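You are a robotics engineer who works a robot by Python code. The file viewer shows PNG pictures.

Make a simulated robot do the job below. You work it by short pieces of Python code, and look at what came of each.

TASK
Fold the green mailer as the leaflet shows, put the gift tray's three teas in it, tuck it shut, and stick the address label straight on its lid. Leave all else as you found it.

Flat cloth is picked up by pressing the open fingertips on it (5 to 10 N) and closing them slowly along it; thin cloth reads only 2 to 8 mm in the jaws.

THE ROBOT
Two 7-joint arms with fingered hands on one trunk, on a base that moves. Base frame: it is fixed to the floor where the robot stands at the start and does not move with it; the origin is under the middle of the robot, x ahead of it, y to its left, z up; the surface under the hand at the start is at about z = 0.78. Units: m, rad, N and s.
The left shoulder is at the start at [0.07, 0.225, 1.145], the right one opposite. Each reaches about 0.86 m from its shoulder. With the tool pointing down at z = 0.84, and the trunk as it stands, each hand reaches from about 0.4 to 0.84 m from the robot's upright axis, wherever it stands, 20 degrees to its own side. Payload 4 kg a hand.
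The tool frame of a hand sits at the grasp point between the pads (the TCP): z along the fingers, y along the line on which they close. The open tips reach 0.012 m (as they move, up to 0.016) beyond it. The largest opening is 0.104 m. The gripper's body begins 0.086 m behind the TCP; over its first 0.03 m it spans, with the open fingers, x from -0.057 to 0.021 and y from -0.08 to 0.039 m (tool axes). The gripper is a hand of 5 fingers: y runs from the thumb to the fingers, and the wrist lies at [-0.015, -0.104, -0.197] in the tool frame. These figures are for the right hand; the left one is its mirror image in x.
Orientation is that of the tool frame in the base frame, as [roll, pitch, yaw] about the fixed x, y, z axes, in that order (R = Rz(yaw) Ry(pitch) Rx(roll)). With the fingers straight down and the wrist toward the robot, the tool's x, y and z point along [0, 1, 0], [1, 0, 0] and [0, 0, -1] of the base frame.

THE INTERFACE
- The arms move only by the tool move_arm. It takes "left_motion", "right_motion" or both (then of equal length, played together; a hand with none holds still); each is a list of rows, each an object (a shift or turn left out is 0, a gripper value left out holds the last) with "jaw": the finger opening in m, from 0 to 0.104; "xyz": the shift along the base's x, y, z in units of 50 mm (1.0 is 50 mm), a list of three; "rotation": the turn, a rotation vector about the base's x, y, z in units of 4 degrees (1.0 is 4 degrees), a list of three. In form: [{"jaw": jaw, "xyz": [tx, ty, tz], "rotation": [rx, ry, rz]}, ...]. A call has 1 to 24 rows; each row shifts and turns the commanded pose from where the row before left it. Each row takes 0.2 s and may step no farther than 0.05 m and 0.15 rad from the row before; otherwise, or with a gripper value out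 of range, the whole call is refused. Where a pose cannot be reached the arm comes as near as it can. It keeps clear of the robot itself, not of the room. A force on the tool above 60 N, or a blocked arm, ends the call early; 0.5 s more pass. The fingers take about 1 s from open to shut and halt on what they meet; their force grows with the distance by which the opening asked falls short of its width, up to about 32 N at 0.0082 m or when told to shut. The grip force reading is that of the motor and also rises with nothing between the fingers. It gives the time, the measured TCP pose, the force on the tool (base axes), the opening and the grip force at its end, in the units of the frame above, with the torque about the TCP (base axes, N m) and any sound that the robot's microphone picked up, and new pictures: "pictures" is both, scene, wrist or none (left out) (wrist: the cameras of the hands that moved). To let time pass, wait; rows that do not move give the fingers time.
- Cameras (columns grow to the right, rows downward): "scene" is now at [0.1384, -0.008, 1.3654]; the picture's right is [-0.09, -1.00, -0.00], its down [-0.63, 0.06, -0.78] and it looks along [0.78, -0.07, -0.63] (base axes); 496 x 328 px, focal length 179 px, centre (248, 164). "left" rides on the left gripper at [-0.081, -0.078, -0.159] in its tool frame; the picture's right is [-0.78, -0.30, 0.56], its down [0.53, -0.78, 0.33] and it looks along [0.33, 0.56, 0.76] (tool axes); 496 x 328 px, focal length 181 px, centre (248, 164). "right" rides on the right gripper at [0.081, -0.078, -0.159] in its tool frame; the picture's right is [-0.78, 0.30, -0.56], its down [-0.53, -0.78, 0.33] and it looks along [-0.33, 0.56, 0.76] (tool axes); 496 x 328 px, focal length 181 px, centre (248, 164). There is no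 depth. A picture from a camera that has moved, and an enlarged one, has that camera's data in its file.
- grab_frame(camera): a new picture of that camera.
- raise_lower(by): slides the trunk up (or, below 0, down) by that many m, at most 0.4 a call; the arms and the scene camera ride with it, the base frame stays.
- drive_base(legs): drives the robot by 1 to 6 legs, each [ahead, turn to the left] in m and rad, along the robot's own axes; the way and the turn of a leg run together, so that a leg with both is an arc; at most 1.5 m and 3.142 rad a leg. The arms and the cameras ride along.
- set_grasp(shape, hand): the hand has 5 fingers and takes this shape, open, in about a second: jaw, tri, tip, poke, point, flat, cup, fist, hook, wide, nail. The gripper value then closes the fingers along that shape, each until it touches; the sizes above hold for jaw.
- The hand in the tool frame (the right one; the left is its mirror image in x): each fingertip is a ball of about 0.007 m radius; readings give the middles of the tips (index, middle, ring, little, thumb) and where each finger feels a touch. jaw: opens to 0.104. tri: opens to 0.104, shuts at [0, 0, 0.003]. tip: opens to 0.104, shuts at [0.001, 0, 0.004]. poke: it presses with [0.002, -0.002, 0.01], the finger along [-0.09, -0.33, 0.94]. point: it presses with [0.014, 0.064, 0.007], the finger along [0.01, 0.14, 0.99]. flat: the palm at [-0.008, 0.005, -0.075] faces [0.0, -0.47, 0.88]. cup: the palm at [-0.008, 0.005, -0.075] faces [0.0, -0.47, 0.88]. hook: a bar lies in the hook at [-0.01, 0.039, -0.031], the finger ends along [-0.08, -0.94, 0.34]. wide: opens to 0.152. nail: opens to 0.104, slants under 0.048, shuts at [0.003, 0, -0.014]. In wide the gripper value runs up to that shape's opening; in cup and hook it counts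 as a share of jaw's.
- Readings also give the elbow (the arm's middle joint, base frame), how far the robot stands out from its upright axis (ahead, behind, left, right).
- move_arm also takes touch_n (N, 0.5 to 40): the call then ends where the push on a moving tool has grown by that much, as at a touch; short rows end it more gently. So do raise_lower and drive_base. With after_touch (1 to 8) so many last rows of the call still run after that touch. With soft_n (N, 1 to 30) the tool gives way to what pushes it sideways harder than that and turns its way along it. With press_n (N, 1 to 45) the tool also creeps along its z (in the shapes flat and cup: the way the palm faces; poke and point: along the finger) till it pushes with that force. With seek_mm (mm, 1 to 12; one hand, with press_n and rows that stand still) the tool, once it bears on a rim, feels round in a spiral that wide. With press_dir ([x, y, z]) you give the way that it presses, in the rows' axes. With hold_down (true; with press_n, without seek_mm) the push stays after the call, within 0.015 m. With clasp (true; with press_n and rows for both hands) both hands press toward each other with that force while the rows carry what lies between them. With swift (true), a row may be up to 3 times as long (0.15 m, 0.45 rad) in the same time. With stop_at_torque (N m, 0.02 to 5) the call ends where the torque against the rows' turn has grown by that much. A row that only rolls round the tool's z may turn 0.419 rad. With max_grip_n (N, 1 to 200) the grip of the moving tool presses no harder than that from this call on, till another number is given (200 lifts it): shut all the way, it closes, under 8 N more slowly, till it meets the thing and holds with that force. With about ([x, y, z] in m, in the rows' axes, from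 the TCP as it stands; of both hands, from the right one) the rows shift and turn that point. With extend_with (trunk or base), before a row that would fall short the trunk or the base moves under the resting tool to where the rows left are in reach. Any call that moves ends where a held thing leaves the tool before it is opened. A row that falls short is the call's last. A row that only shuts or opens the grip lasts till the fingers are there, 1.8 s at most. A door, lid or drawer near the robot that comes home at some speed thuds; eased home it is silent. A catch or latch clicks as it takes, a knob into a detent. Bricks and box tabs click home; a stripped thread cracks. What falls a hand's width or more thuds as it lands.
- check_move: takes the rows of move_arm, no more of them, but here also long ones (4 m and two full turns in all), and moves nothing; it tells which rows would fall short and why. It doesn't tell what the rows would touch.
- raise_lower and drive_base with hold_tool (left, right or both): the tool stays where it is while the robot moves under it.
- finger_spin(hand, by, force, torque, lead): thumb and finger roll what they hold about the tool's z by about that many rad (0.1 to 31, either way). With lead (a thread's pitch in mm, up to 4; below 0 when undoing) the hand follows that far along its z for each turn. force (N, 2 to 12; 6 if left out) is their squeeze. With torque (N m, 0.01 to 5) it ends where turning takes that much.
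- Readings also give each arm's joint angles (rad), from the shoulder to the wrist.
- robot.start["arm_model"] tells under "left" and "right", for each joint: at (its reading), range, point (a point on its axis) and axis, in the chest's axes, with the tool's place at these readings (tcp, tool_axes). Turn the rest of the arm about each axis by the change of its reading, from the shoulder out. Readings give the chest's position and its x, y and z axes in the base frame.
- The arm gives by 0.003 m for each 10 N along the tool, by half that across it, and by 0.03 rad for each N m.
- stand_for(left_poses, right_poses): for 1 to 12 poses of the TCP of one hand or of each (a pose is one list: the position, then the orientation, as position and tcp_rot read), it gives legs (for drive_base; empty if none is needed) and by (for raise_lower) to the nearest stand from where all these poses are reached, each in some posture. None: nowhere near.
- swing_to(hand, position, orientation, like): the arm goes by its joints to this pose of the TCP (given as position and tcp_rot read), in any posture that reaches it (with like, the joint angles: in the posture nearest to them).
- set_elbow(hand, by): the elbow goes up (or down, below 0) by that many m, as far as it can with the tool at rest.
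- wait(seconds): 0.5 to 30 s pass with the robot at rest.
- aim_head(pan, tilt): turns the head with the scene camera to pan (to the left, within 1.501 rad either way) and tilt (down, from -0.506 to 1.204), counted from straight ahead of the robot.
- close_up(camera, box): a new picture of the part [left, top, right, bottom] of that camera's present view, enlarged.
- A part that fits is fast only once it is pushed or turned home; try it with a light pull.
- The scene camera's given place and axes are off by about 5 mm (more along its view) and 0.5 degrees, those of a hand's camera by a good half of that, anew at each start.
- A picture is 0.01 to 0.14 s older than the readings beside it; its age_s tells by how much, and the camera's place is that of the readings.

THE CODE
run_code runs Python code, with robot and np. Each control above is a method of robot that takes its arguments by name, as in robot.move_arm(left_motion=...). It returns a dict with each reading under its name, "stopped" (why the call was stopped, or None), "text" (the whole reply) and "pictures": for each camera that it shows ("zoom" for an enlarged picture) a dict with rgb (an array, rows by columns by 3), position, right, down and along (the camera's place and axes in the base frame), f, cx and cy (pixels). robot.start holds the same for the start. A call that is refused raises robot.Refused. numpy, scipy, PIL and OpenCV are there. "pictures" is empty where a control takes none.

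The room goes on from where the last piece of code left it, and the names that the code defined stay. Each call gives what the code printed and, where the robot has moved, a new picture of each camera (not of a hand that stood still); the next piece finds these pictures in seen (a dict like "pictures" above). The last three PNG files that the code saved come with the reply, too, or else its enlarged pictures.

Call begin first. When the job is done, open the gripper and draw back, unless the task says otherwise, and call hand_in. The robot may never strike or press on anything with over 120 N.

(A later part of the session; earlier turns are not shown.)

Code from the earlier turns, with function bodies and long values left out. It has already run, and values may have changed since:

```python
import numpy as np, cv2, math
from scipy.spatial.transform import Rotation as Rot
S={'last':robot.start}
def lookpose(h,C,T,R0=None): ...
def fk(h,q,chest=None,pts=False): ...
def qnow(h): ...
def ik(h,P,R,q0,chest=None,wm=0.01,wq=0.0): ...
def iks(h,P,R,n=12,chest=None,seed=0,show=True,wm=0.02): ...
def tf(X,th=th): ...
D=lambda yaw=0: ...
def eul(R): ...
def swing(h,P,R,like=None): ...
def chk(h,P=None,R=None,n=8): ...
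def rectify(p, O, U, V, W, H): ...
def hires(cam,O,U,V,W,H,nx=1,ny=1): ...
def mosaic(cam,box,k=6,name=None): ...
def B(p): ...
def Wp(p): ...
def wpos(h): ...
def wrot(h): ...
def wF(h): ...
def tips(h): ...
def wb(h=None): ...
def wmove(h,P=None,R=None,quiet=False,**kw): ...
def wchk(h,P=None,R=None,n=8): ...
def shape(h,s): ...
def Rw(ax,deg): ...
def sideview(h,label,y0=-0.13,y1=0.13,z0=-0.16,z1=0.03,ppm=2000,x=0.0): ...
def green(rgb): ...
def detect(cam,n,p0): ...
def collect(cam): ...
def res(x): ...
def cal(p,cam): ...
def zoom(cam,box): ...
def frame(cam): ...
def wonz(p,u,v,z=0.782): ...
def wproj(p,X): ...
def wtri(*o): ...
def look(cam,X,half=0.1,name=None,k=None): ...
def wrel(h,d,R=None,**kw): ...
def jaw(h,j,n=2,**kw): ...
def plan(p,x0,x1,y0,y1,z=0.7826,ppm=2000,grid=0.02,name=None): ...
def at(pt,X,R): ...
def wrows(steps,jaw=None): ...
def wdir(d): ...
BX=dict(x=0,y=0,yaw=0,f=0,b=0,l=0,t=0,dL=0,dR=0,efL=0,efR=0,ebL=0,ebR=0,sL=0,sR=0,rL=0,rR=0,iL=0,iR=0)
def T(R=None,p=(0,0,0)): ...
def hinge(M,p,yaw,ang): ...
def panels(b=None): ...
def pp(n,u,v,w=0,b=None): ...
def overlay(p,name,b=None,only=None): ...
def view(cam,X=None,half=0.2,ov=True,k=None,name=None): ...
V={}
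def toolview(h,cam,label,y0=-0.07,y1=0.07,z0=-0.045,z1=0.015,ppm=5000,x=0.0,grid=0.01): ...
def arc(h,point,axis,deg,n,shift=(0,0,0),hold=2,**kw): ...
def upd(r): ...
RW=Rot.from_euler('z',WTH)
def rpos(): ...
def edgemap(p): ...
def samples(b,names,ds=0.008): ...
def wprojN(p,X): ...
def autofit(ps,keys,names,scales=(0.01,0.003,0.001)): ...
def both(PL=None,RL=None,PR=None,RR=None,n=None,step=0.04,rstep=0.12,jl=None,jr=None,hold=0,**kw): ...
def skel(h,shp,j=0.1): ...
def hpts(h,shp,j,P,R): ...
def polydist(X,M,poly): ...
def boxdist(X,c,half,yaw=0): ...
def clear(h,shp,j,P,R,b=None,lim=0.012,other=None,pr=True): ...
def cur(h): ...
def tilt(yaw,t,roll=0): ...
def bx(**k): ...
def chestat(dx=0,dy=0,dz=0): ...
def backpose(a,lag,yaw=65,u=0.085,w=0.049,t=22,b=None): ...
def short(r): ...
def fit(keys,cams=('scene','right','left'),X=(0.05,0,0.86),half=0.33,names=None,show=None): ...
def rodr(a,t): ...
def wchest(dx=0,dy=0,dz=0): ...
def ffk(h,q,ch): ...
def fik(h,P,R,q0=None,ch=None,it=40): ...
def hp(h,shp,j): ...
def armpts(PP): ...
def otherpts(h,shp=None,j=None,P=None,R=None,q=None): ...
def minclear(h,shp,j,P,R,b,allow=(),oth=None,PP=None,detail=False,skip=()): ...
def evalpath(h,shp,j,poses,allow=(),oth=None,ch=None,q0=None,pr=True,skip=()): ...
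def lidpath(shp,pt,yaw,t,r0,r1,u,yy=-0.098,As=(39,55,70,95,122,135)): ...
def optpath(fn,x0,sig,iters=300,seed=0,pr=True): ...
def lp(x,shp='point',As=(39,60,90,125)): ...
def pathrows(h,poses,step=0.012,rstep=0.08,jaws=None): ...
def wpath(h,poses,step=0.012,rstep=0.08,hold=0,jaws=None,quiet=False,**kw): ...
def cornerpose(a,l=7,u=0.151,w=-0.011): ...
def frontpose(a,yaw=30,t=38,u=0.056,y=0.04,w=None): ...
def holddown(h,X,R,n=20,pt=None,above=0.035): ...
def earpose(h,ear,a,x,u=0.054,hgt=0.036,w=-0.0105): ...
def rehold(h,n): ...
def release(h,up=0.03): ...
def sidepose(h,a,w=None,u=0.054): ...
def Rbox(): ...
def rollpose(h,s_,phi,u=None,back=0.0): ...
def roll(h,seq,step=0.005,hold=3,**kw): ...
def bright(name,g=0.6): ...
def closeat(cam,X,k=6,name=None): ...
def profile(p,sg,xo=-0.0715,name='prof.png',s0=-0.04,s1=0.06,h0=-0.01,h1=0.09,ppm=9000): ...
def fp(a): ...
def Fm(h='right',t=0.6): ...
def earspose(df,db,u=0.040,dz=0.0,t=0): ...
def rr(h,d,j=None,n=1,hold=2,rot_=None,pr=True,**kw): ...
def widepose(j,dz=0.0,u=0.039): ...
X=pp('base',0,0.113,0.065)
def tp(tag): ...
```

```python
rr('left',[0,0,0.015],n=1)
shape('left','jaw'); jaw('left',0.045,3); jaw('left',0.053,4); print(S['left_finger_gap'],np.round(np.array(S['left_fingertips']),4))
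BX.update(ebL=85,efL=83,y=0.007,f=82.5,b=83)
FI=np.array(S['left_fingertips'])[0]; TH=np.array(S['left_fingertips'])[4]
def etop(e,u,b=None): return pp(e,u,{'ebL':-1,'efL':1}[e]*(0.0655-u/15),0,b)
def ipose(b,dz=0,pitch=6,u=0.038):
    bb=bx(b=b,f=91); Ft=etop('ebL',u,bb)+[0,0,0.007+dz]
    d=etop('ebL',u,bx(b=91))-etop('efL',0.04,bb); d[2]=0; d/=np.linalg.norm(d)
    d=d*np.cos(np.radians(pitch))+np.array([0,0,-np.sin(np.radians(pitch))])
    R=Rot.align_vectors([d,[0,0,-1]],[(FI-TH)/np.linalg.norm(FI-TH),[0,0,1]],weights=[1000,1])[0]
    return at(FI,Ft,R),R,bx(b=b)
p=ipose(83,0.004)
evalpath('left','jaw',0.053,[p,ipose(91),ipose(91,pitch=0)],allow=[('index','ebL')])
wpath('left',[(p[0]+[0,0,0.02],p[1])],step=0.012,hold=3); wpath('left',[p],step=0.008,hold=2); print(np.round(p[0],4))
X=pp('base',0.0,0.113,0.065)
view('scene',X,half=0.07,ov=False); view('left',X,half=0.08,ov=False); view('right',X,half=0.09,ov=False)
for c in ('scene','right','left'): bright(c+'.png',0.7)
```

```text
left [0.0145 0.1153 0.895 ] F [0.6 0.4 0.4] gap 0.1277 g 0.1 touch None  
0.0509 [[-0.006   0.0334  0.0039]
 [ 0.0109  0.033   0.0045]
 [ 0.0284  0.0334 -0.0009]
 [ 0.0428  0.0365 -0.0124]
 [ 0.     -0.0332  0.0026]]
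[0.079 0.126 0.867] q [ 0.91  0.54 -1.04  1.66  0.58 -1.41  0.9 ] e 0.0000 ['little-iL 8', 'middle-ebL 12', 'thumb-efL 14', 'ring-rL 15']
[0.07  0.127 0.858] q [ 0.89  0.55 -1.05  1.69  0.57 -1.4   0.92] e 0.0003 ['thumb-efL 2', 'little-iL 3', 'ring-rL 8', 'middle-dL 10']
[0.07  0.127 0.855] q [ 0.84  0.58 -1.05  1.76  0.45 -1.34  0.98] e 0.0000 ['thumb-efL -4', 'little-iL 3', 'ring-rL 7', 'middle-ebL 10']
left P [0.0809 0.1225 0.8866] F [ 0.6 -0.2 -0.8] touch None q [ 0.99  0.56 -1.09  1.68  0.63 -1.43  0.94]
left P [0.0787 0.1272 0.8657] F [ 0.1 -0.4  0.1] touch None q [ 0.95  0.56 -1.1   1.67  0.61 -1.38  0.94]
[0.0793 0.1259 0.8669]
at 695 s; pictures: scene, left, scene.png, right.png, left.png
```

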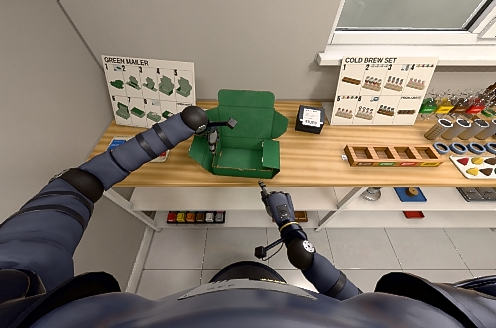

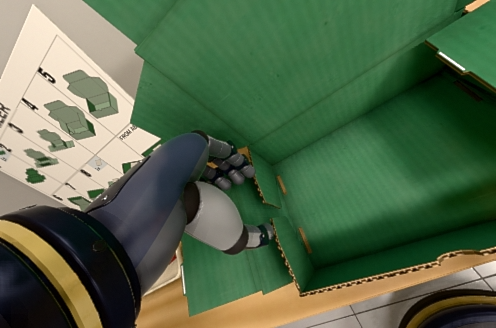

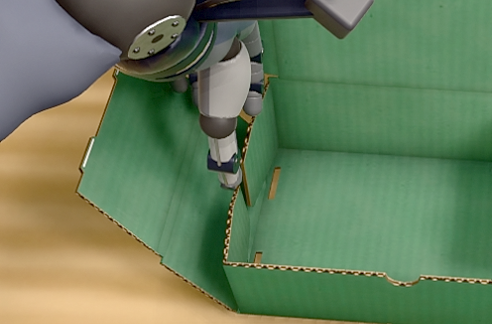

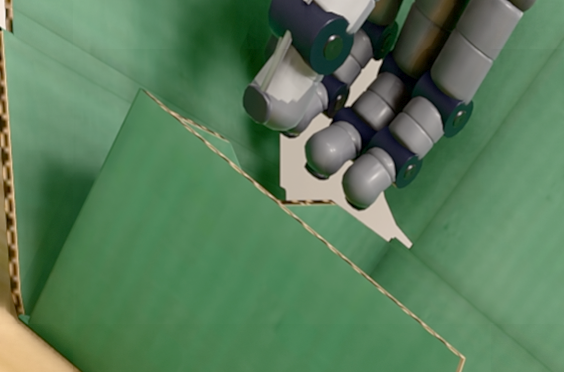

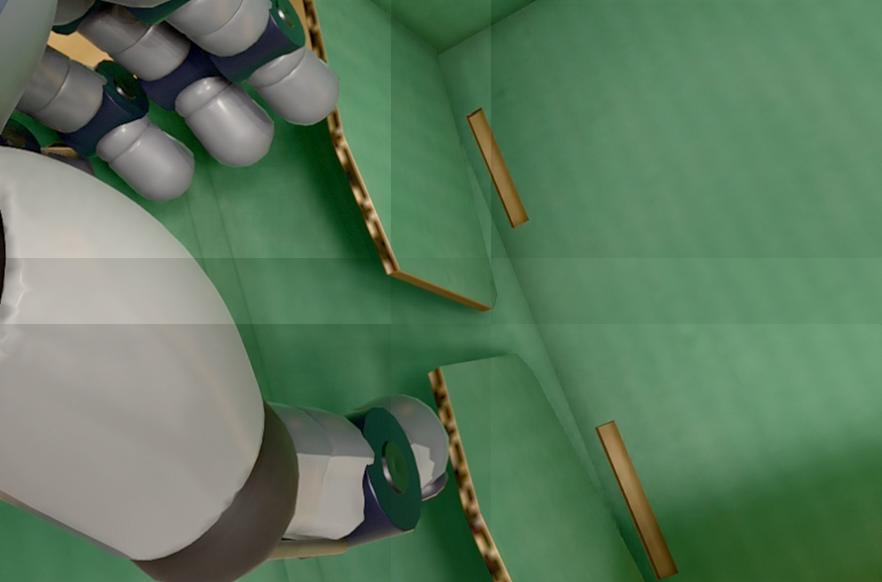

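```python
for k in range(5):
    rr('left',[0,0,-0.001],hold=3)
    t=S.get('left_touch')
    if (t and t[0] is not None) or S['left_mean force'][2]>0.8: break
ex=Rbox().apply([1,0,0])
for k in range(3):
    rr('left',-0.0028*ex+[0,0,-0.0019],n=2,hold=3); print(S['left_mean force'])
X=pp('base',0.0,0.113,0.065)
view('scene',half=0.3,ov=True); view('left',X,half=0.08,ov=False); view('right',X,half=0.09,ov=False)
for c in ('right','left'): bright(c+'.png',0.7)
```

```text
left [0.0784 0.1273 0.8644] F [-0.4 -0.3  0.3] gap 0.0512 g 0.1 touch None  
left [0.0788 0.1283 0.8627] F [-0.1 -0.3 -0.3] gap 0.0512 g 0.1 touch None  
left [0.0775 0.1267 0.8628] F [ 0.1 -0.1  1.5] gap 0.0514 g 0.1 touch [[-0.0073, 0.0343, 0.0116], None, None, None, None]  
left [0.0754 0.1262 0.8623] F [ 0.3 -0.2  0.5] gap 0.0532 g 0.1 touch [[-0.0064, 0.0357, 0.0122], None, None, None, None]  
[0.08, -0.13, 1.24]
left [0.0728 0.1276 0.8599] F [-1.3 -1.3  2.4] gap 0.0527 g 0.0 touch [[-0.0082, 0.0344, 0.0119], None, None, None, None]  
[-0.32, -0.56, 2.55]
left [0.0712 0.1264 0.8599] F [-0.6  0.   3.5] gap 0.0527 g 0.1 touch [[-0.0089, 0.0361, 0.0116], None, None, None, None]  
[-0.42, 0.08, 5.08]
at 701 s; pictures: scene, left, scene.png, right.png, left.png
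```

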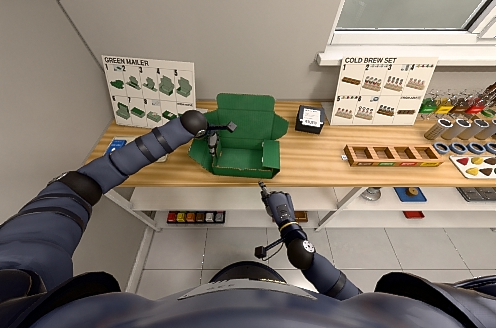

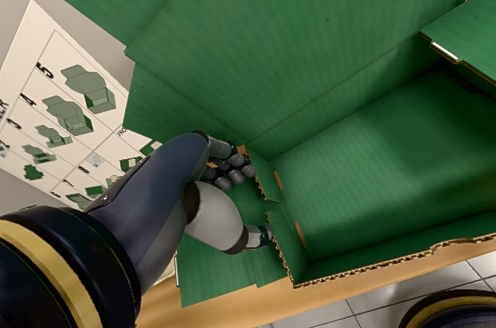

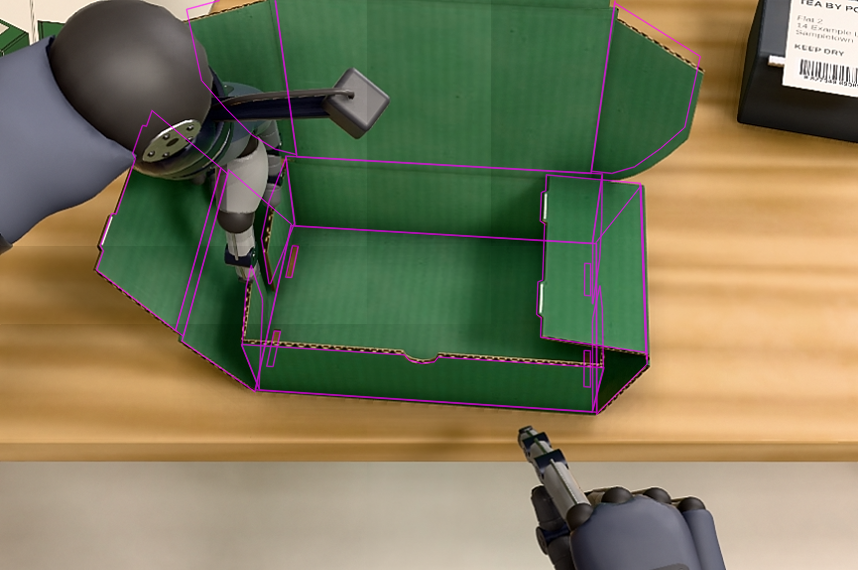

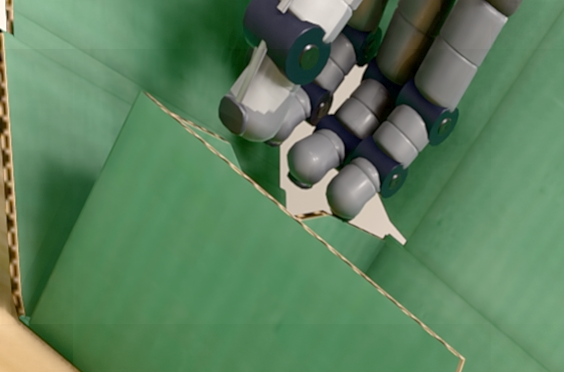

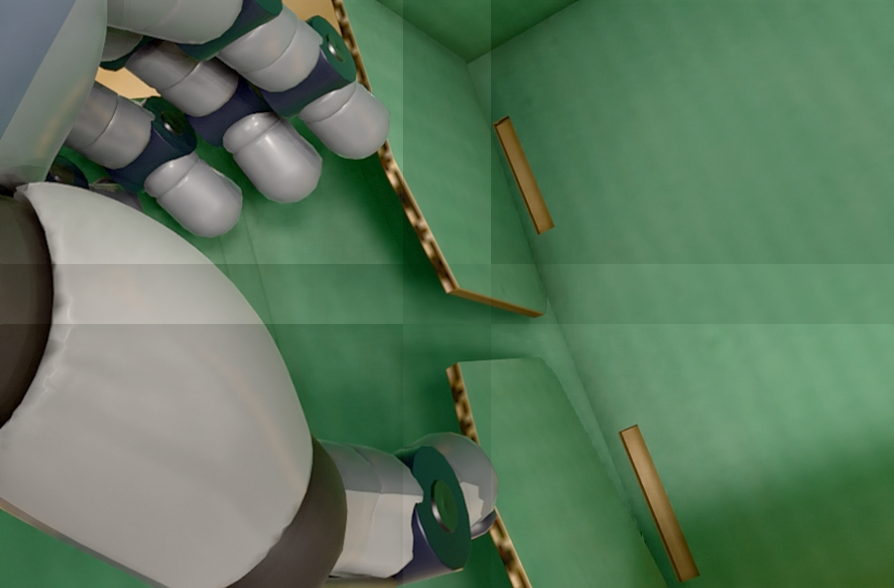

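```python
BX['b']=88
fit(['b','x'],show=[])
ps=[frontpose(a,yaw=25,t=38,y=-0.085) for a in (65,80,86,91)]
evalpath('right','point',0.096,ps,allow=[('index','f')],oth=otherpts('left'))
```

```text
{'b': 88.5678, 'x': 0.0607} inliers 0.33
[-0.079  0.066  0.789] q [-0.07  0.17 -0.86  1.85 -0.82 -0.57  0.91] e 0.0000 ['index-efL 23', 'ring-f 23', 'index-table 41', 'index-base 49']
[-0.066  0.065  0.796] q [-0.03  0.17 -0.86  1.85 -0.76 -0.59  0.88] e 0.0000 ['index-efL 23', 'ring-f 26', 'middle-table 47', 'index-base 50']
[-0.062  0.064  0.799] q [ 0.01  0.18 -0.88  1.86 -0.68 -0.64  0.84] e 0.0000 ['index-efL 23', 'ring-f 27', 'index-OTHER 46', 'middle-table 47']
[-0.058  0.063  0.801] q [ 0.04  0.19 -0.89  1.87 -0.62 -0.69  0.81] e 0.0000 ['index-efL 23', 'ring-f 27', 'index-OTHER 42', 'middle-table 48']
at 701 s; pictures: scene.png, right.png, left.png
```

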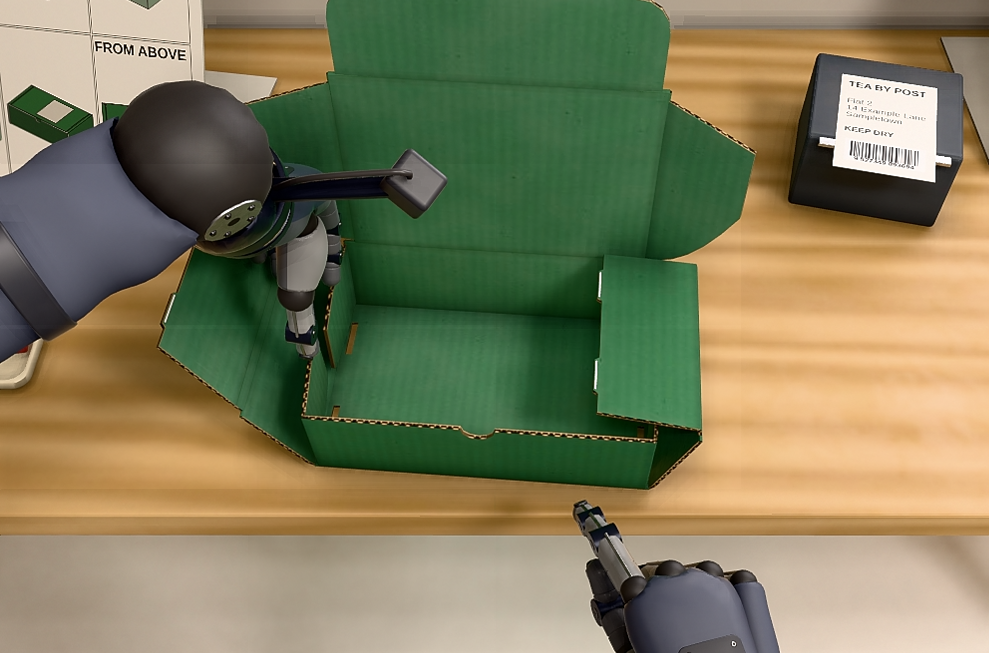

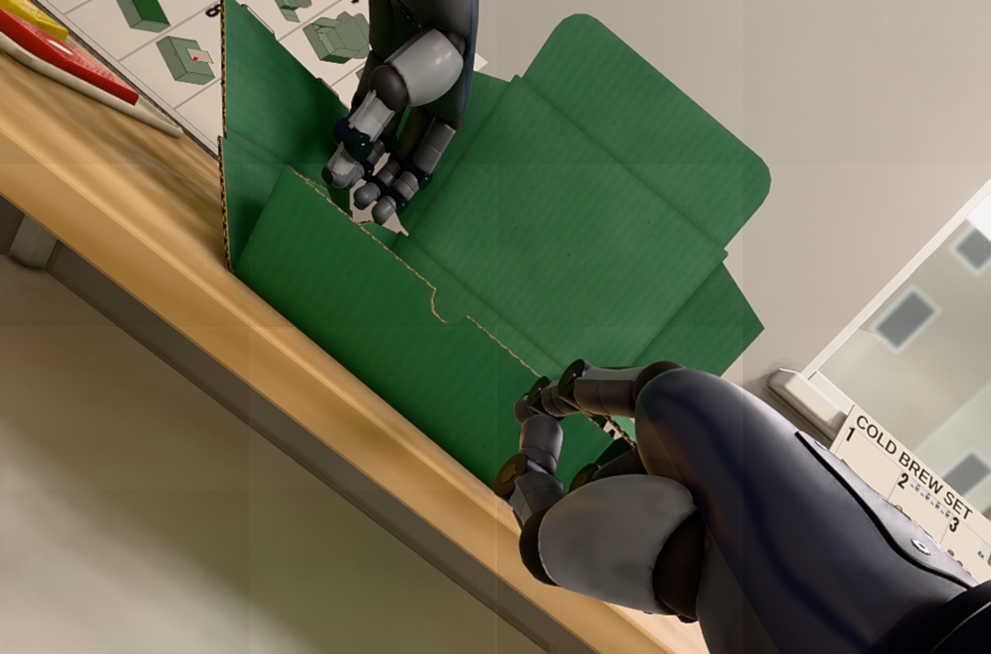

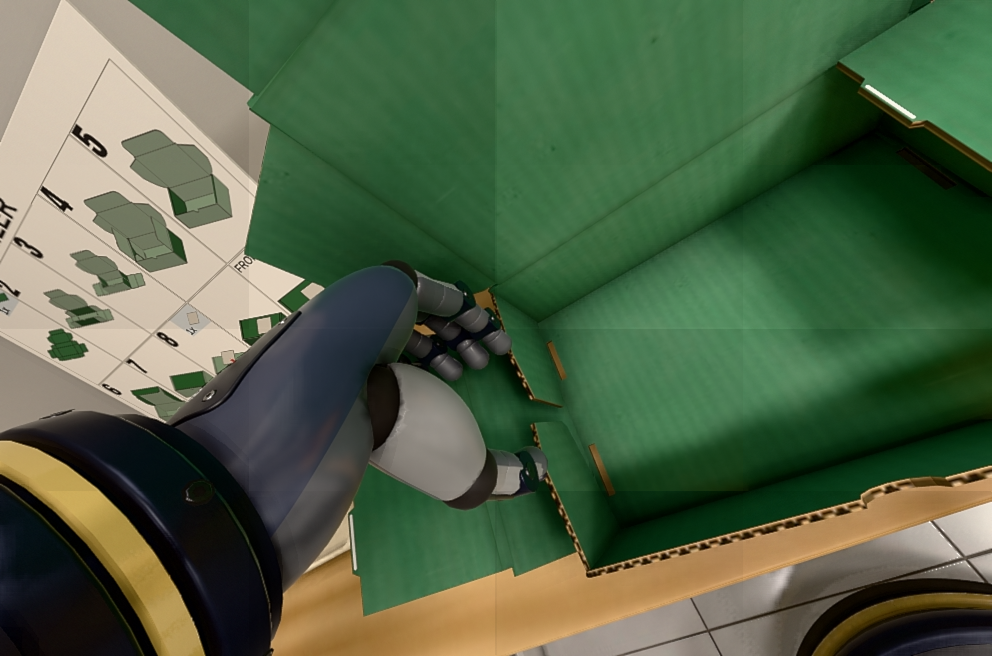

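```python
BX.update(x=0.060)
wpath('right',[ps[0]],step=0.02,hold=3)
wpath('right',[frontpose(a,yaw=25,t=38,y=-0.085) for a in (78,84,89)],step=0.004,hold=3)
print(S['left_mean force'],S['right_mean force'],S.get('left_touch'))
X=pp('base',0.0,0.113,0.065)
view('scene',half=0.3,ov=True); view('left',X,half=0.08,ov=False); view('right',X,half=0.09,ov=False)
for c in ('right','left'): bright(c+'.png',0.7)
```

```text
right P [-0.0818  0.0622  0.789 ] F [-1.1 -0.2  0.2] touch None q [-0.08  0.18 -0.87  1.86 -0.81 -0.58  0.9 ]
right P [-0.0598  0.0681  0.7989] F [-0.4  0.1 -1.7] touch [[0.0103, 0.0683, 0.0059], None, None, None, None] q [ 0.04  0.19 -0.9   1.86 -0.65 -0.67  0.84]
[0.02, -0.21, 4.43] [-1.08, 0.61, -0.51] [[-0.0085, 0.0362, 0.0124], None, None, None, None]
at 707 s; pictures: scene, right, scene.png, right.png, left.png
```

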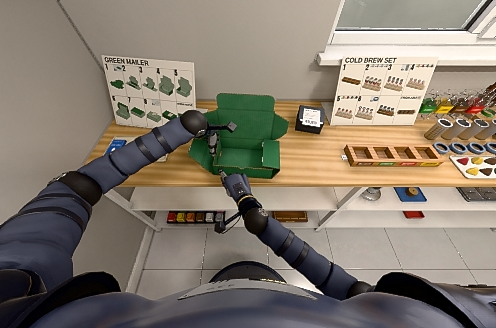

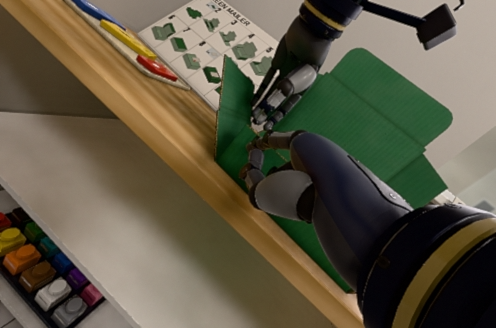

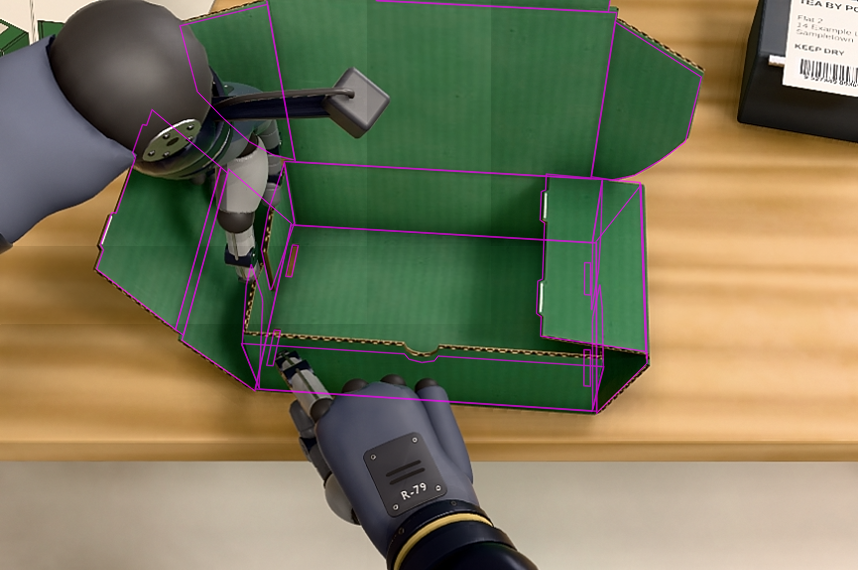

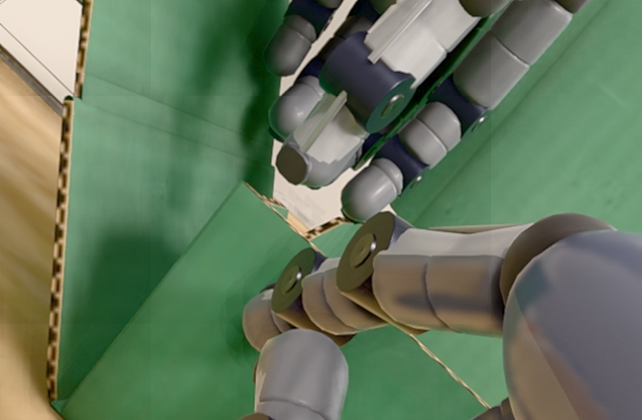

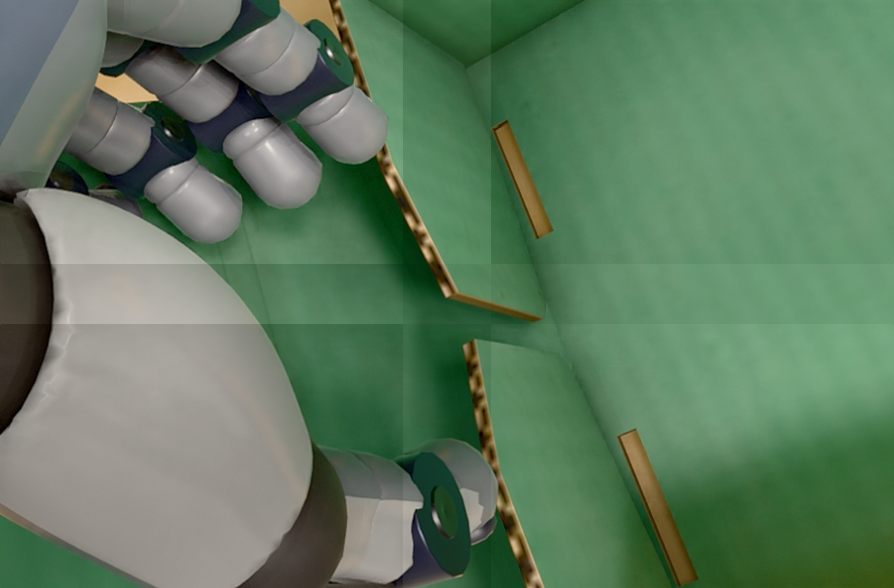

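```python
BX['f']=88.5
pl=V['left']; P,R=wpos('left'),wrot('left')
iv=P+R.apply([-0.0085,0.036,0.012]); tv=P+R.apply([-0.0025,-0.038,0.0107])
print('index v',np.round(iv,4),'thumb v',np.round(tv,4))
print('ear b under index',np.round(wonz(pl,350,40,iv[2]+0.001),4),np.round(wonz(pl,385,160,iv[2]-0.001),4))
e1,e2=wonz(pl,492,480,iv[2]-0.001),wonz(pl,533,580,iv[2]+0.001); print('ear f',np.round(e1,4),np.round(e2,4))
ax=Rbox().apply([0,-1,0])
for d in (4,5,6): print(d,np.round(iv+Rot.from_rotvec(ax*np.radians(d)).apply(tv-iv),4))
```

```text
index v [0.1061 0.1173 0.8453] thumb v [0.0325 0.1243 0.8522]
ear b under index [0.1275 0.1169 0.8463] [0.1009 0.1215 0.8443]
ear f [0.0389 0.1274 0.8443] [0.0223 0.1269 0.8463]
4 [0.0322 0.1244 0.847 ]
5 [0.0322 0.1244 0.8457]
6 [0.0322 0.1244 0.8444]
at 707 s; pictures: none, as the robot has not moved
```

```python
def tipit(d,dz=0):
    arc('left',iv,ax,d,2,shift=(0,0,dz),hold=3); print(d,S['left_mean force'],S['left_moment'],S.get('left_touch'),S['left_finger_gap'],S['right_mean force'])
tipit(4)
for k in range(4):
    tipit(0.7)
    if S['left_touch'][4] is not None: break
tipit(0.4,-0.0007)
X=pp('base',0.0,0.113,0.065)
view('left',X,half=0.08,ov=False); view('right',X,half=0.09,ov=False)
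for c in ('right','left'): bright(c+'.png',0.7)
```

```text
4 [-0.21, -0.94, 4.05] [-0.1, -0.11, -0.01] [[-0.0088, 0.0374, 0.012], None, None, None, None] 0.0533 [-1.27, 0.62, -0.38]
0.7 [0.49, -1.02, 3.18] [-0.09, -0.16, -0.02] [[-0.0096, 0.0347, 0.0122], None, None, None, None] 0.0531 [-1.23, 0.37, -0.34]
0.7 [0.36, -0.5, 5.06] [-0.05, -0.03, -0.01] [[-0.0099, 0.0344, 0.0117], None, None, None, [-0.0041, -0.0398, 0.0126]] 0.0524 [-0.14, 0.37, 0.27]
0.4 [-0.4, -0.81, 5.81] [-0.05, 0.01, 0.05] [[-0.0103, 0.0349, 0.0122], None, None, None, [-0.0045, -0.0377, 0.0119]] 0.0523 [0.05, 0.17, 0.37]
at 712 s; pictures: scene, right, left, right.png, left.png
```

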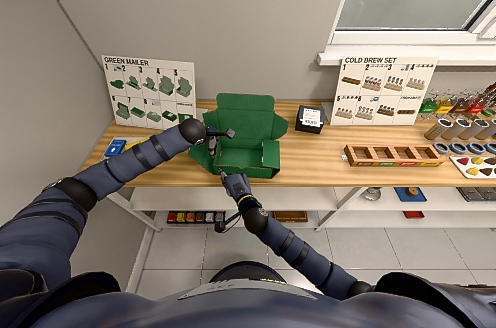

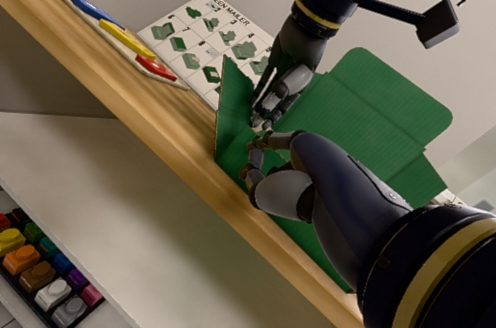

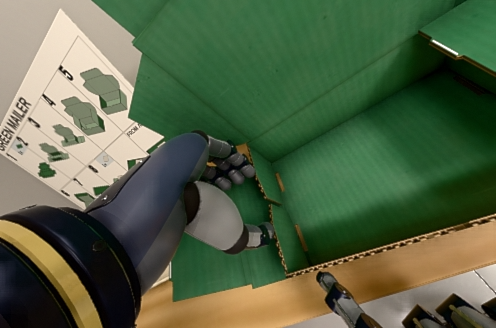

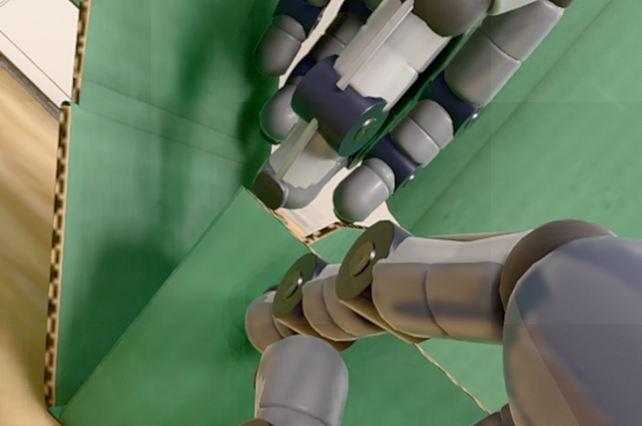

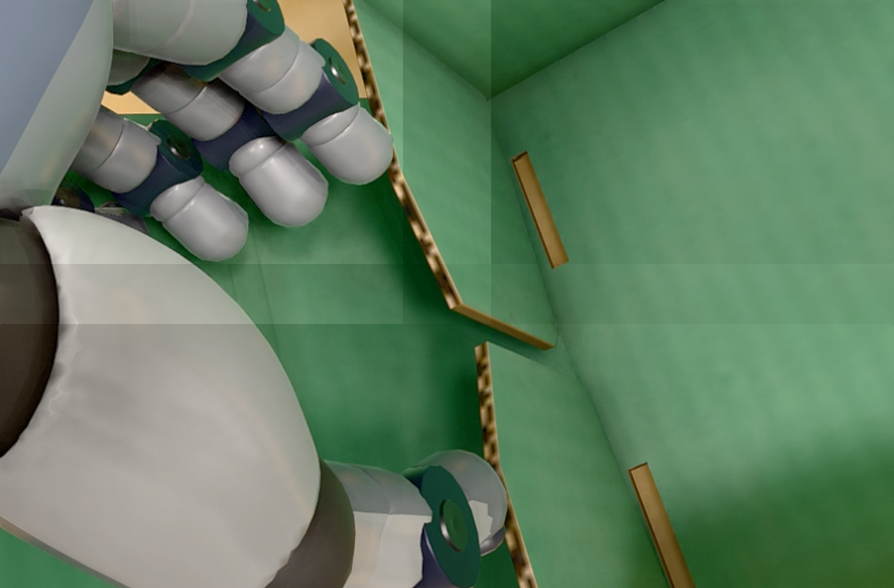

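```python
wrel('right',[-0.03,-0.01,0.0],step=0.01,quiet=True)
wmove('right',[-0.12,-0.14,0.90],tilt(40,38),quiet=True)
shape('right','jaw'); jaw('right',0.0635,3)
print(S['left_mean force'],S.get('left_touch'))
BX.update(f=90,b=89)
fit(['x','y','yaw','f','b','sR'],show=['scene'])
ps=[rollpose('right',*a) for a in ((69,106),(80,110),(88,120),(90,135),(90,150),(90,165),(90,178))]
for p in ps: print(round(p[3],4),end=' '); evalpath('right','jaw',max(p[3],0),[p[:3]],allow=[(n,'iR') for n in ('index','middle','ring')]+[('thumb','sR')],oth=otherpts('left'))
```

```text
[0.61, -0.3, 5.92] [[-0.0102, 0.036, 0.0119], None, None, None, [-0.003, -0.0396, 0.012]]
{'x': 0.0602, 'y': 0.007, 'yaw': -4.4317, 'f': 91.3793, 'b': 87.8918, 'sR': 68.6687} inliers 0.41
0.0583 [ 0.039 -0.106  0.844] q [ 1.02  0.71 -1.51  1.16 -0.19  0.94  1.16] e 0.0001 ['thumb-rR 9', 'palm-dR 12', 'thumb-iR 17', 'thumb-efR 19']
0.0564 [ 0.04  -0.094  0.84 ] q [ 1.38  0.67 -2.02  1.29  0.    0.71  1.16] e 0.0001 ['thumb-rR 9', 'thumb-efR 12', 'little-iR 16', 'palm-dR 17']
0.0525 [ 0.041 -0.087  0.832] q [ 1.55  0.57 -2.21  1.35 -0.13  0.56  1.4 ] e 0.0003 ['thumb-efR 6', 'thumb-rR 8', 'little-iR 14', 'thumb-ebR 16']
0.0451 [ 0.041 -0.087  0.823] q [ 1.41  0.58 -1.91  1.36  2.25 -0.65 -1.13] e 0.0001 ['thumb-efR 5', 'thumb-rR 5', 'flange-dR 11', 'little-iR 12']
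0.0343 [ 0.041 -0.092  0.818] q [ 1.43  0.56 -1.92  1.36  2.12 -0.68 -1.  ] e 0.0001 ['thumb-efR 5', 'thumb-rR 6', 'flange-dR 8', 'little-iR 10']
0.0229 [ 0.04  -0.098  0.814] q [ 1.41  0.55 -1.88  1.35  2.01 -0.73 -0.93] e 0.0000 ['thumb-efR 5', 'little-iR 7', 'thumb-rR 7', 'flange-dR 8']
0.013 [ 0.04  -0.103  0.812] q [ 1.42  0.56 -1.91  1.35  2.07 -0.71 -0.98] e 0.0000 ['little-iR 3', 'thumb-efR 5', 'ring-ebR 7', 'flange-dR 9']
at 717 s; pictures: scene, right, right.png, left.png, scene.png
```

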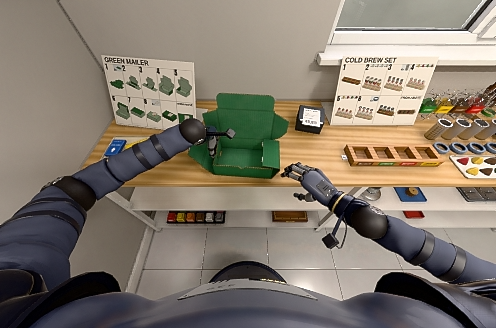

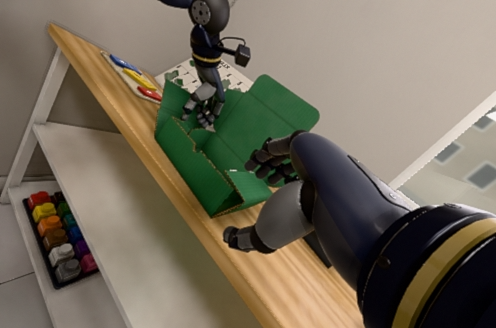

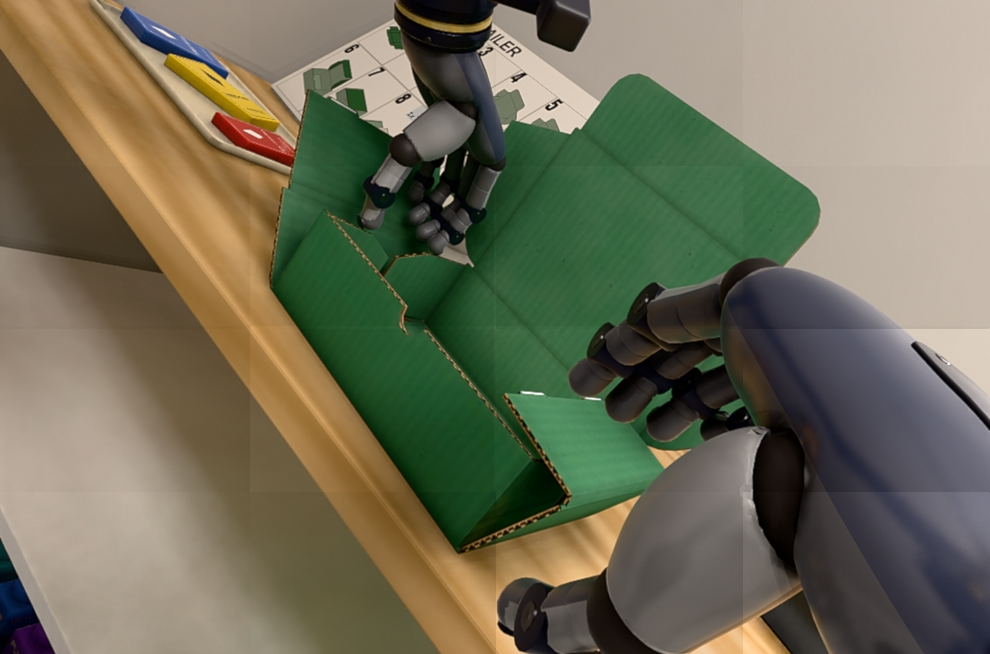

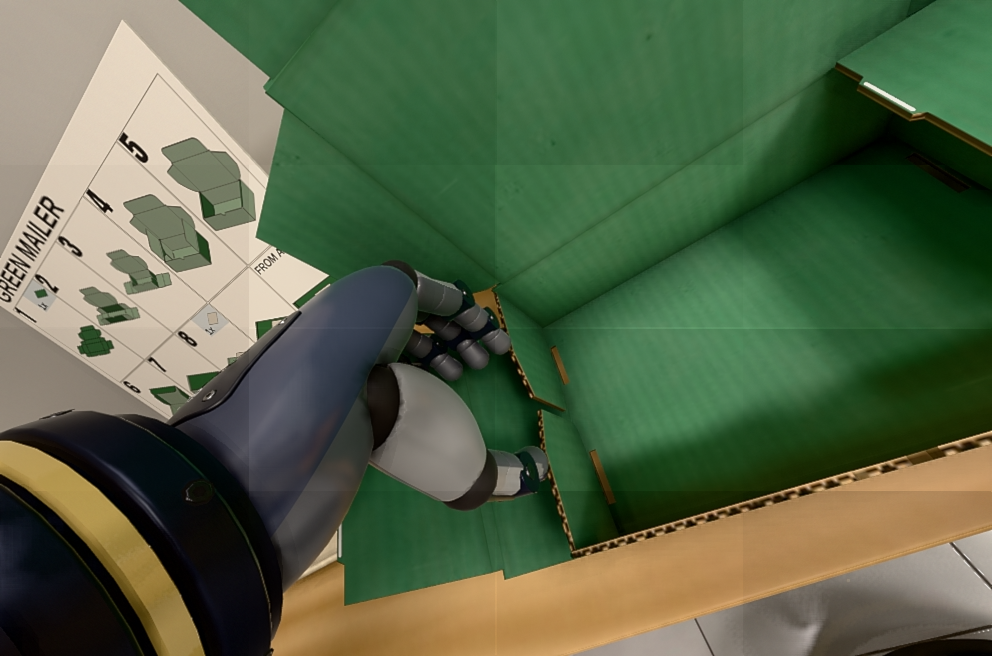

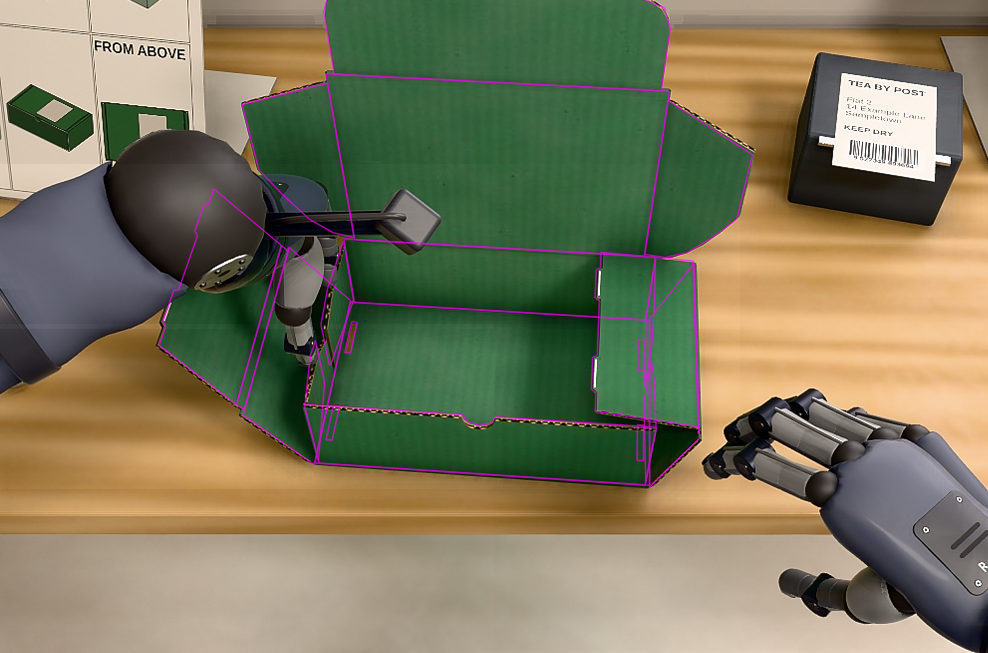

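```python
tipit(-0.6,0.0)
print(np.round(qnow('right'),2))
pre=(ps[0][0]+[0,-0.03,0.05],ps[0][1],ps[0][2])
for q0 in ([1,1.2,-1,2.1,1.4,-1,0.1],[1.4,0.7,-1.6,1.3,2.6,-0.8,-1.5],[0.5,0.7,-1.0,1.3,-0.5,0.9,1.0]):
    print(q0); evalpath('right','jaw',0.04,[pre]+[p[:3] for p in ps],allow=[(n,'iR') for n in ('index','middle','ring')]+[('thumb','sR')],q0=q0)
print([np.round(p[1].as_euler('xyz',degrees=True)) for p in ps])
```

```text
-0.6 [0.69, -0.43, 6.91] [-0.07, -0.07, -0.01] [[-0.0097, 0.0364, 0.0117], None, None, None, [-0.004, -0.0384, 0.0123]] 0.0531 [-0.25, -0.07, 0.13]
[-0.21  1.11 -0.52  2.37 -0.26 -0.27  1.04]
[1, 1.2, -1, 2.1, 1.4, -1, 0.1]
[ 0.039 -0.136  0.894] q [ 0.65  0.65 -0.67  1.27  2.23 -1.17 -1.51] e 0.0002 ['little-dR 12', 'thumb-rR 26', 'thumb-iR 26', 'little-l 45']
[ 0.039 -0.106  0.844] q [ 0.62  0.55 -0.69  1.16  2.19 -1.15 -1.61] e 0.0002 ['thumb-sR -5', 'index-iR -2', 'thumb-rR 4', 'palm-dR 12']
[ 0.04  -0.094  0.84 ] q [ 0.76  0.62 -0.93  1.29  2.05 -0.99 -1.39] e 0.0000 ['thumb-sR -4', 'middle-iR -2', 'thumb-rR 4', 'thumb-efR 5']
[ 0.041 -0.087  0.832] q [ 0.95  0.63 -1.18  1.35  1.89 -0.92 -1.13] e 0.0000 ['thumb-sR -2', 'middle-iR -1', 'thumb-efR 0', 'thumb-rR 4']
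[ 0.041 -0.087  0.823] q [ 1.06  0.6  -1.33  1.36  1.75 -0.93 -0.95] e 0.0001 ['thumb-efR 2', 'thumb-rR 4', 'little-iR 10', 'flange-dR 11']
[ 0.041 -0.092  0.818] q [ 1.1   0.58 -1.38  1.36  1.68 -0.96 -0.87] e 0.0000 ['thumb-rR 7', 'thumb-efR 8', 'flange-dR 8', 'little-iR 12']
[ 0.04  -0.098  0.814] q [ 1.12  0.57 -1.41  1.35  1.65 -0.98 -0.84] e 0.0000 ['flange-dR 8', 'thumb-rR 11', 'thumb-efR 13', 'little-iR 14']
[ 0.04  -0.103  0.812] q [ 1.11  0.58 -1.4   1.35  1.66 -0.97 -0.87] e 0.0002 ['flange-dR 9', 'thumb-rR 15', 'little-iR 16', 'middle-base 17']
[1.4, 0.7, -1.6, 1.3, 2.6, -0.8, -1.5]
[ 0.039 -0.136  0.894] q [ 0.77  0.74 -0.92  1.27  2.44 -1.07 -1.61] e 0.0003 ['little-dR 12', 'thumb-rR 26', 'thumb-iR 26', 'little-l 45']
[ 0.039 -0.106  0.844] q [ 0.69  0.61 -0.88  1.16  2.36 -1.08 -1.68] e 0.0001 ['thumb-sR -5', 'index-iR -2', 'thumb-rR 4', 'palm-dR 12']
[ 0.04  -0.094  0.84 ] q [ 0.87  0.67 -1.14  1.29  2.23 -0.9  -1.46] e 0.0001 ['thumb-sR -4', 'middle-iR -2', 'thumb-rR 4', 'thumb-efR 5']
[ 0.041 -0.087  0.832] q [ 1.09  0.66 -1.43  1.35  2.08 -0.8  -1.2 ] e 0.0000 ['thumb-sR -2', 'middle-iR -1', 'thumb-efR 0', 'thumb-rR 4']
[ 0.041 -0.087  0.823] q [ 1.23  0.61 -1.61  1.36  1.96 -0.79 -1.  ] e 0.0001 ['thumb-efR 2', 'thumb-rR 4', 'little-iR 10', 'flange-dR 11']
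[ 0.041 -0.092  0.818] q [ 1.27  0.59 -1.66  1.36  1.89 -0.81 -0.92] e 0.0000 ['thumb-rR 7', 'thumb-efR 8', 'flange-dR 8', 'little-iR 12']
[ 0.04  -0.098  0.814] q [ 1.29  0.57 -1.69  1.35  1.85 -0.83 -0.87] e 0.0000 ['flange-dR 8', 'thumb-rR 11', 'thumb-efR 13', 'little-iR 14']
[ 0.04  -0.103  0.812] q [ 1.27  0.59 -1.67  1.35  1.86 -0.83 -0.9 ] e 0.0002 ['flange-dR 9', 'thumb-rR 15', 'little-iR 16', 'middle-base 17']
[0.5, 0.7, -1.0, 1.3, -0.5, 0.9, 1.0]
[ 0.039 -0.136  0.894] q [ 0.86  0.78 -1.11  1.27 -0.54  1.02  1.45] e 0.0001 ['little-dR 12', 'thumb-rR 26', 'thumb-iR 26', 'little-l 45']
[ 0.039 -0.106  0.844] q [ 0.81  0.67 -1.12  1.16 -0.56  1.    1.36] e 0.0001 ['thumb-sR -5', 'index-iR -2', 'thumb-rR 4', 'palm-dR 12']
[ 0.04  -0.094  0.84 ] q [ 0.96  0.7  -1.3   1.29 -0.76  0.84  1.61] e 0.0000 ['thumb-sR -4', 'middle-iR -2', 'thumb-rR 4', 'thumb-efR 5']
[ 0.041 -0.087  0.832] q [ 1.14  0.67 -1.51  1.35 -0.98  0.76  1.91] e 0.0000 ['thumb-sR -2', 'middle-iR -1', 'thumb-efR 0', 'thumb-rR 4']
[ 0.041 -0.087  0.823] q [ 1.26  0.61 -1.66  1.36 -1.14  0.76  2.12] e 0.0001 ['thumb-efR 2', 'thumb-rR 4', 'little-iR 10', 'flange-dR 11']
[ 0.041 -0.092  0.818] q [ 1.31  0.58 -1.72  1.36 -1.2   0.78  2.21] e 0.0001 ['thumb-rR 7', 'thumb-efR 8', 'flange-dR 8', 'little-iR 12']
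[ 0.04  -0.098  0.814] q [ 1.33  0.57 -1.75  1.35 -1.24  0.8   2.25] e 0.0002 ['flange-dR 8', 'thumb-rR 11', 'thumb-efR 13', 'little-iR 14']
[ 0.04  -0.103  0.812] q [ 1.32  0.59 -1.74  1.35 -1.23  0.79  2.22] e 0.0002 ['flange-dR 9', 'thumb-rR 15', 'little-iR 16', 'middle-base 17']
[array([138.,   0., 174.]), array([152.,  -0., 174.]), array([165.,   0., 174.]), array([176.,   0., 174.]), array([-179.,   -0.,  174.]), array([-176.,    0.,  174.]), array([-177.,    0.,  174.])]
at 718 s; pictures: scene
```

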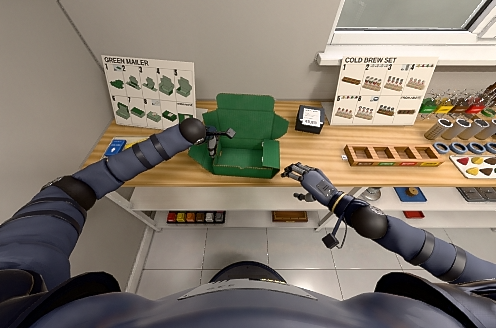

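```python
mid=(pre[0]+[-0.05,-0.05,0.03],pre[1],pre[2])
wpath('right',[mid],step=0.03,rstep=0.1,hold=2)
print(wchk('right',pre[0],pre[1]))
jaw('right',0.068,3)
wpath('right',[pre],step=0.015,hold=3)
print(S['left_mean force'],S.get('left_touch'))
view('scene',half=0.3,ov=True)
```

```text
right P [-0.0137 -0.1817  0.9261] F [0.6 0.3 0. ] touch None q [ 0.92  1.04 -1.25  1.52 -0.36  0.97  1.37]
every row is in reach
True
right P [ 0.0416 -0.1385  0.895 ] F [ 0.6 -0.6  0.8] touch None q [ 0.96  0.81 -1.28  1.26 -0.4   0.99  1.36]
[1.44, -0.99, 6.76] [[-0.0109, 0.0355, 0.0125], None, None, None, [-0.0039, -0.0399, 0.0105]]
at 725 s; pictures: scene, right, scene.png
```

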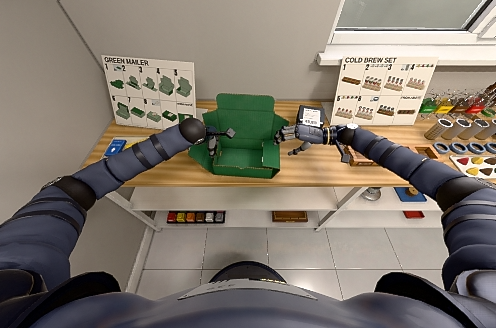

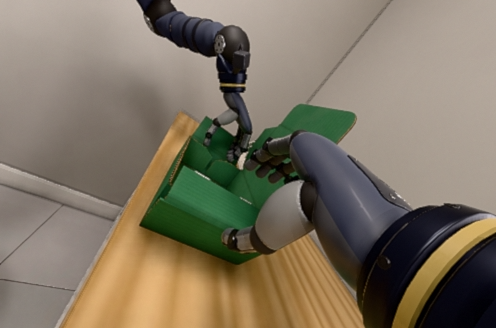

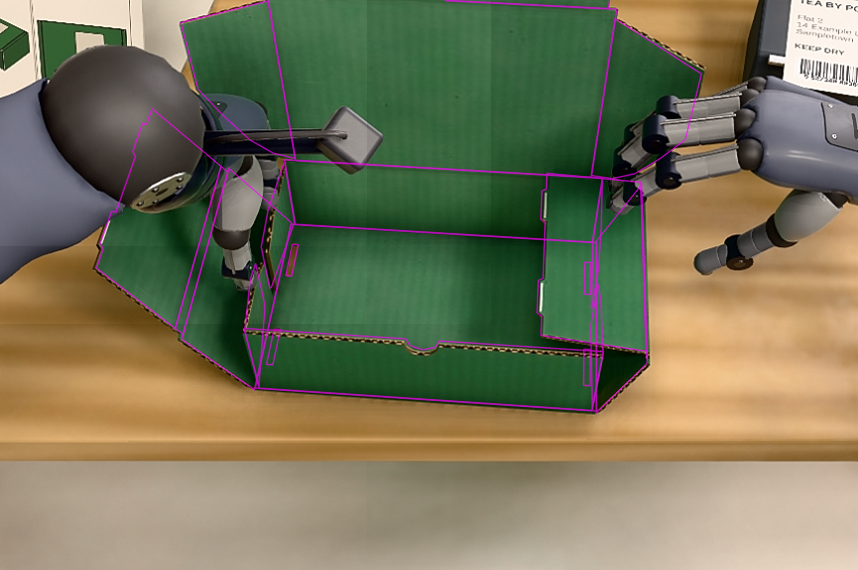

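```python
def st(): 
    print('   R',np.round(RW.inv().apply(S.get('right_mean force',S['right_contact_force'])),1),'gap',S['right_finger_gap'],'g',S['right_grasp_force'],S.get('right_touch'))
    print('   L',np.round(RW.inv().apply(S.get('left_mean force',S['left_contact_force'])),1),'gap',S['left_finger_gap'],'g',S['left_grasp_force'],S.get('left_touch'))
p0=rollpose('right',69,106,back=0.004)
wpath('right',[(p0[0]+[0,-0.006,0.012],p0[1]),p0],step=0.012,hold=2,jaws=[0.068,0.063]); st()
roll('right',[(78,108)],step=0.004); st()
roll('right',[(87,118)],step=0.004); st()
view('scene',pp('base',0,-0.1,0.04),half=0.14,ov=True); view('left',pp('base',0,-0.1,0.04),half=0.12,ov=False); view('right',pp('base',-0.04,-0.1,0.04),half=0.1,ov=False)
for c in ('right','left'): bright(c+'.png',0.7)
```

```text
right P [ 0.0369 -0.1062  0.8431] F [-0.3 -0.3 -0.1] touch None q [ 0.87  0.69 -1.26  1.14 -0.38  1.    1.24]
   R [-0.1  0.3  0.2] gap 0.0633 g 0.1 None
   L [ 0.4 -0.5  6.5] gap 0.0516 g 0.0 [[-0.0099, 0.0341, 0.012], None, None, None, [-0.0045, -0.0392, 0.011]]
right P [ 0.0414 -0.096   0.8442] F [-0.7 -0.7  0.9] touch [None, None, None, None, [0.0009, -0.0227, 0.0061]] q [ 1.02  0.72 -1.42  1.28 -0.56  0.82  1.46]
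   gap 0.0425 grip 0.4 []
   R [-0.3 -0.9 -0.1] gap 0.0425 g 0.4 [None, None, None, None, [0.0009, -0.0227, 0.0061]]
   L [-0.   0.3  6.8] gap 0.0534 g 0.1 [[-0.0099, 0.0369, 0.0113], None, None, None, [-0.0047, -0.0378, 0.012]]
right P [ 0.0392 -0.0871  0.832 ] F [-0.7  0.2 -0.4] touch [None, None, None, None, [0.0004, -0.0281, 0.0037]] q [ 1.23  0.67 -1.66  1.35 -0.79  0.7   1.79]
   gap 0.0539 grip 0.1 []
   R [-0.1 -0.2  0.2] gap 0.0539 g 0.1 [None, None, None, None, [0.0004, -0.0281, 0.0037]]
   L [ 1.1 -0.9  5.8] gap 0.053 g 0.0 [[-0.0093, 0.0361, 0.012], None, None, None, [-0.0039, -0.0396, 0.0123]]
at 732 s; pictures: scene, right, scene.png, right.png, left.png
```

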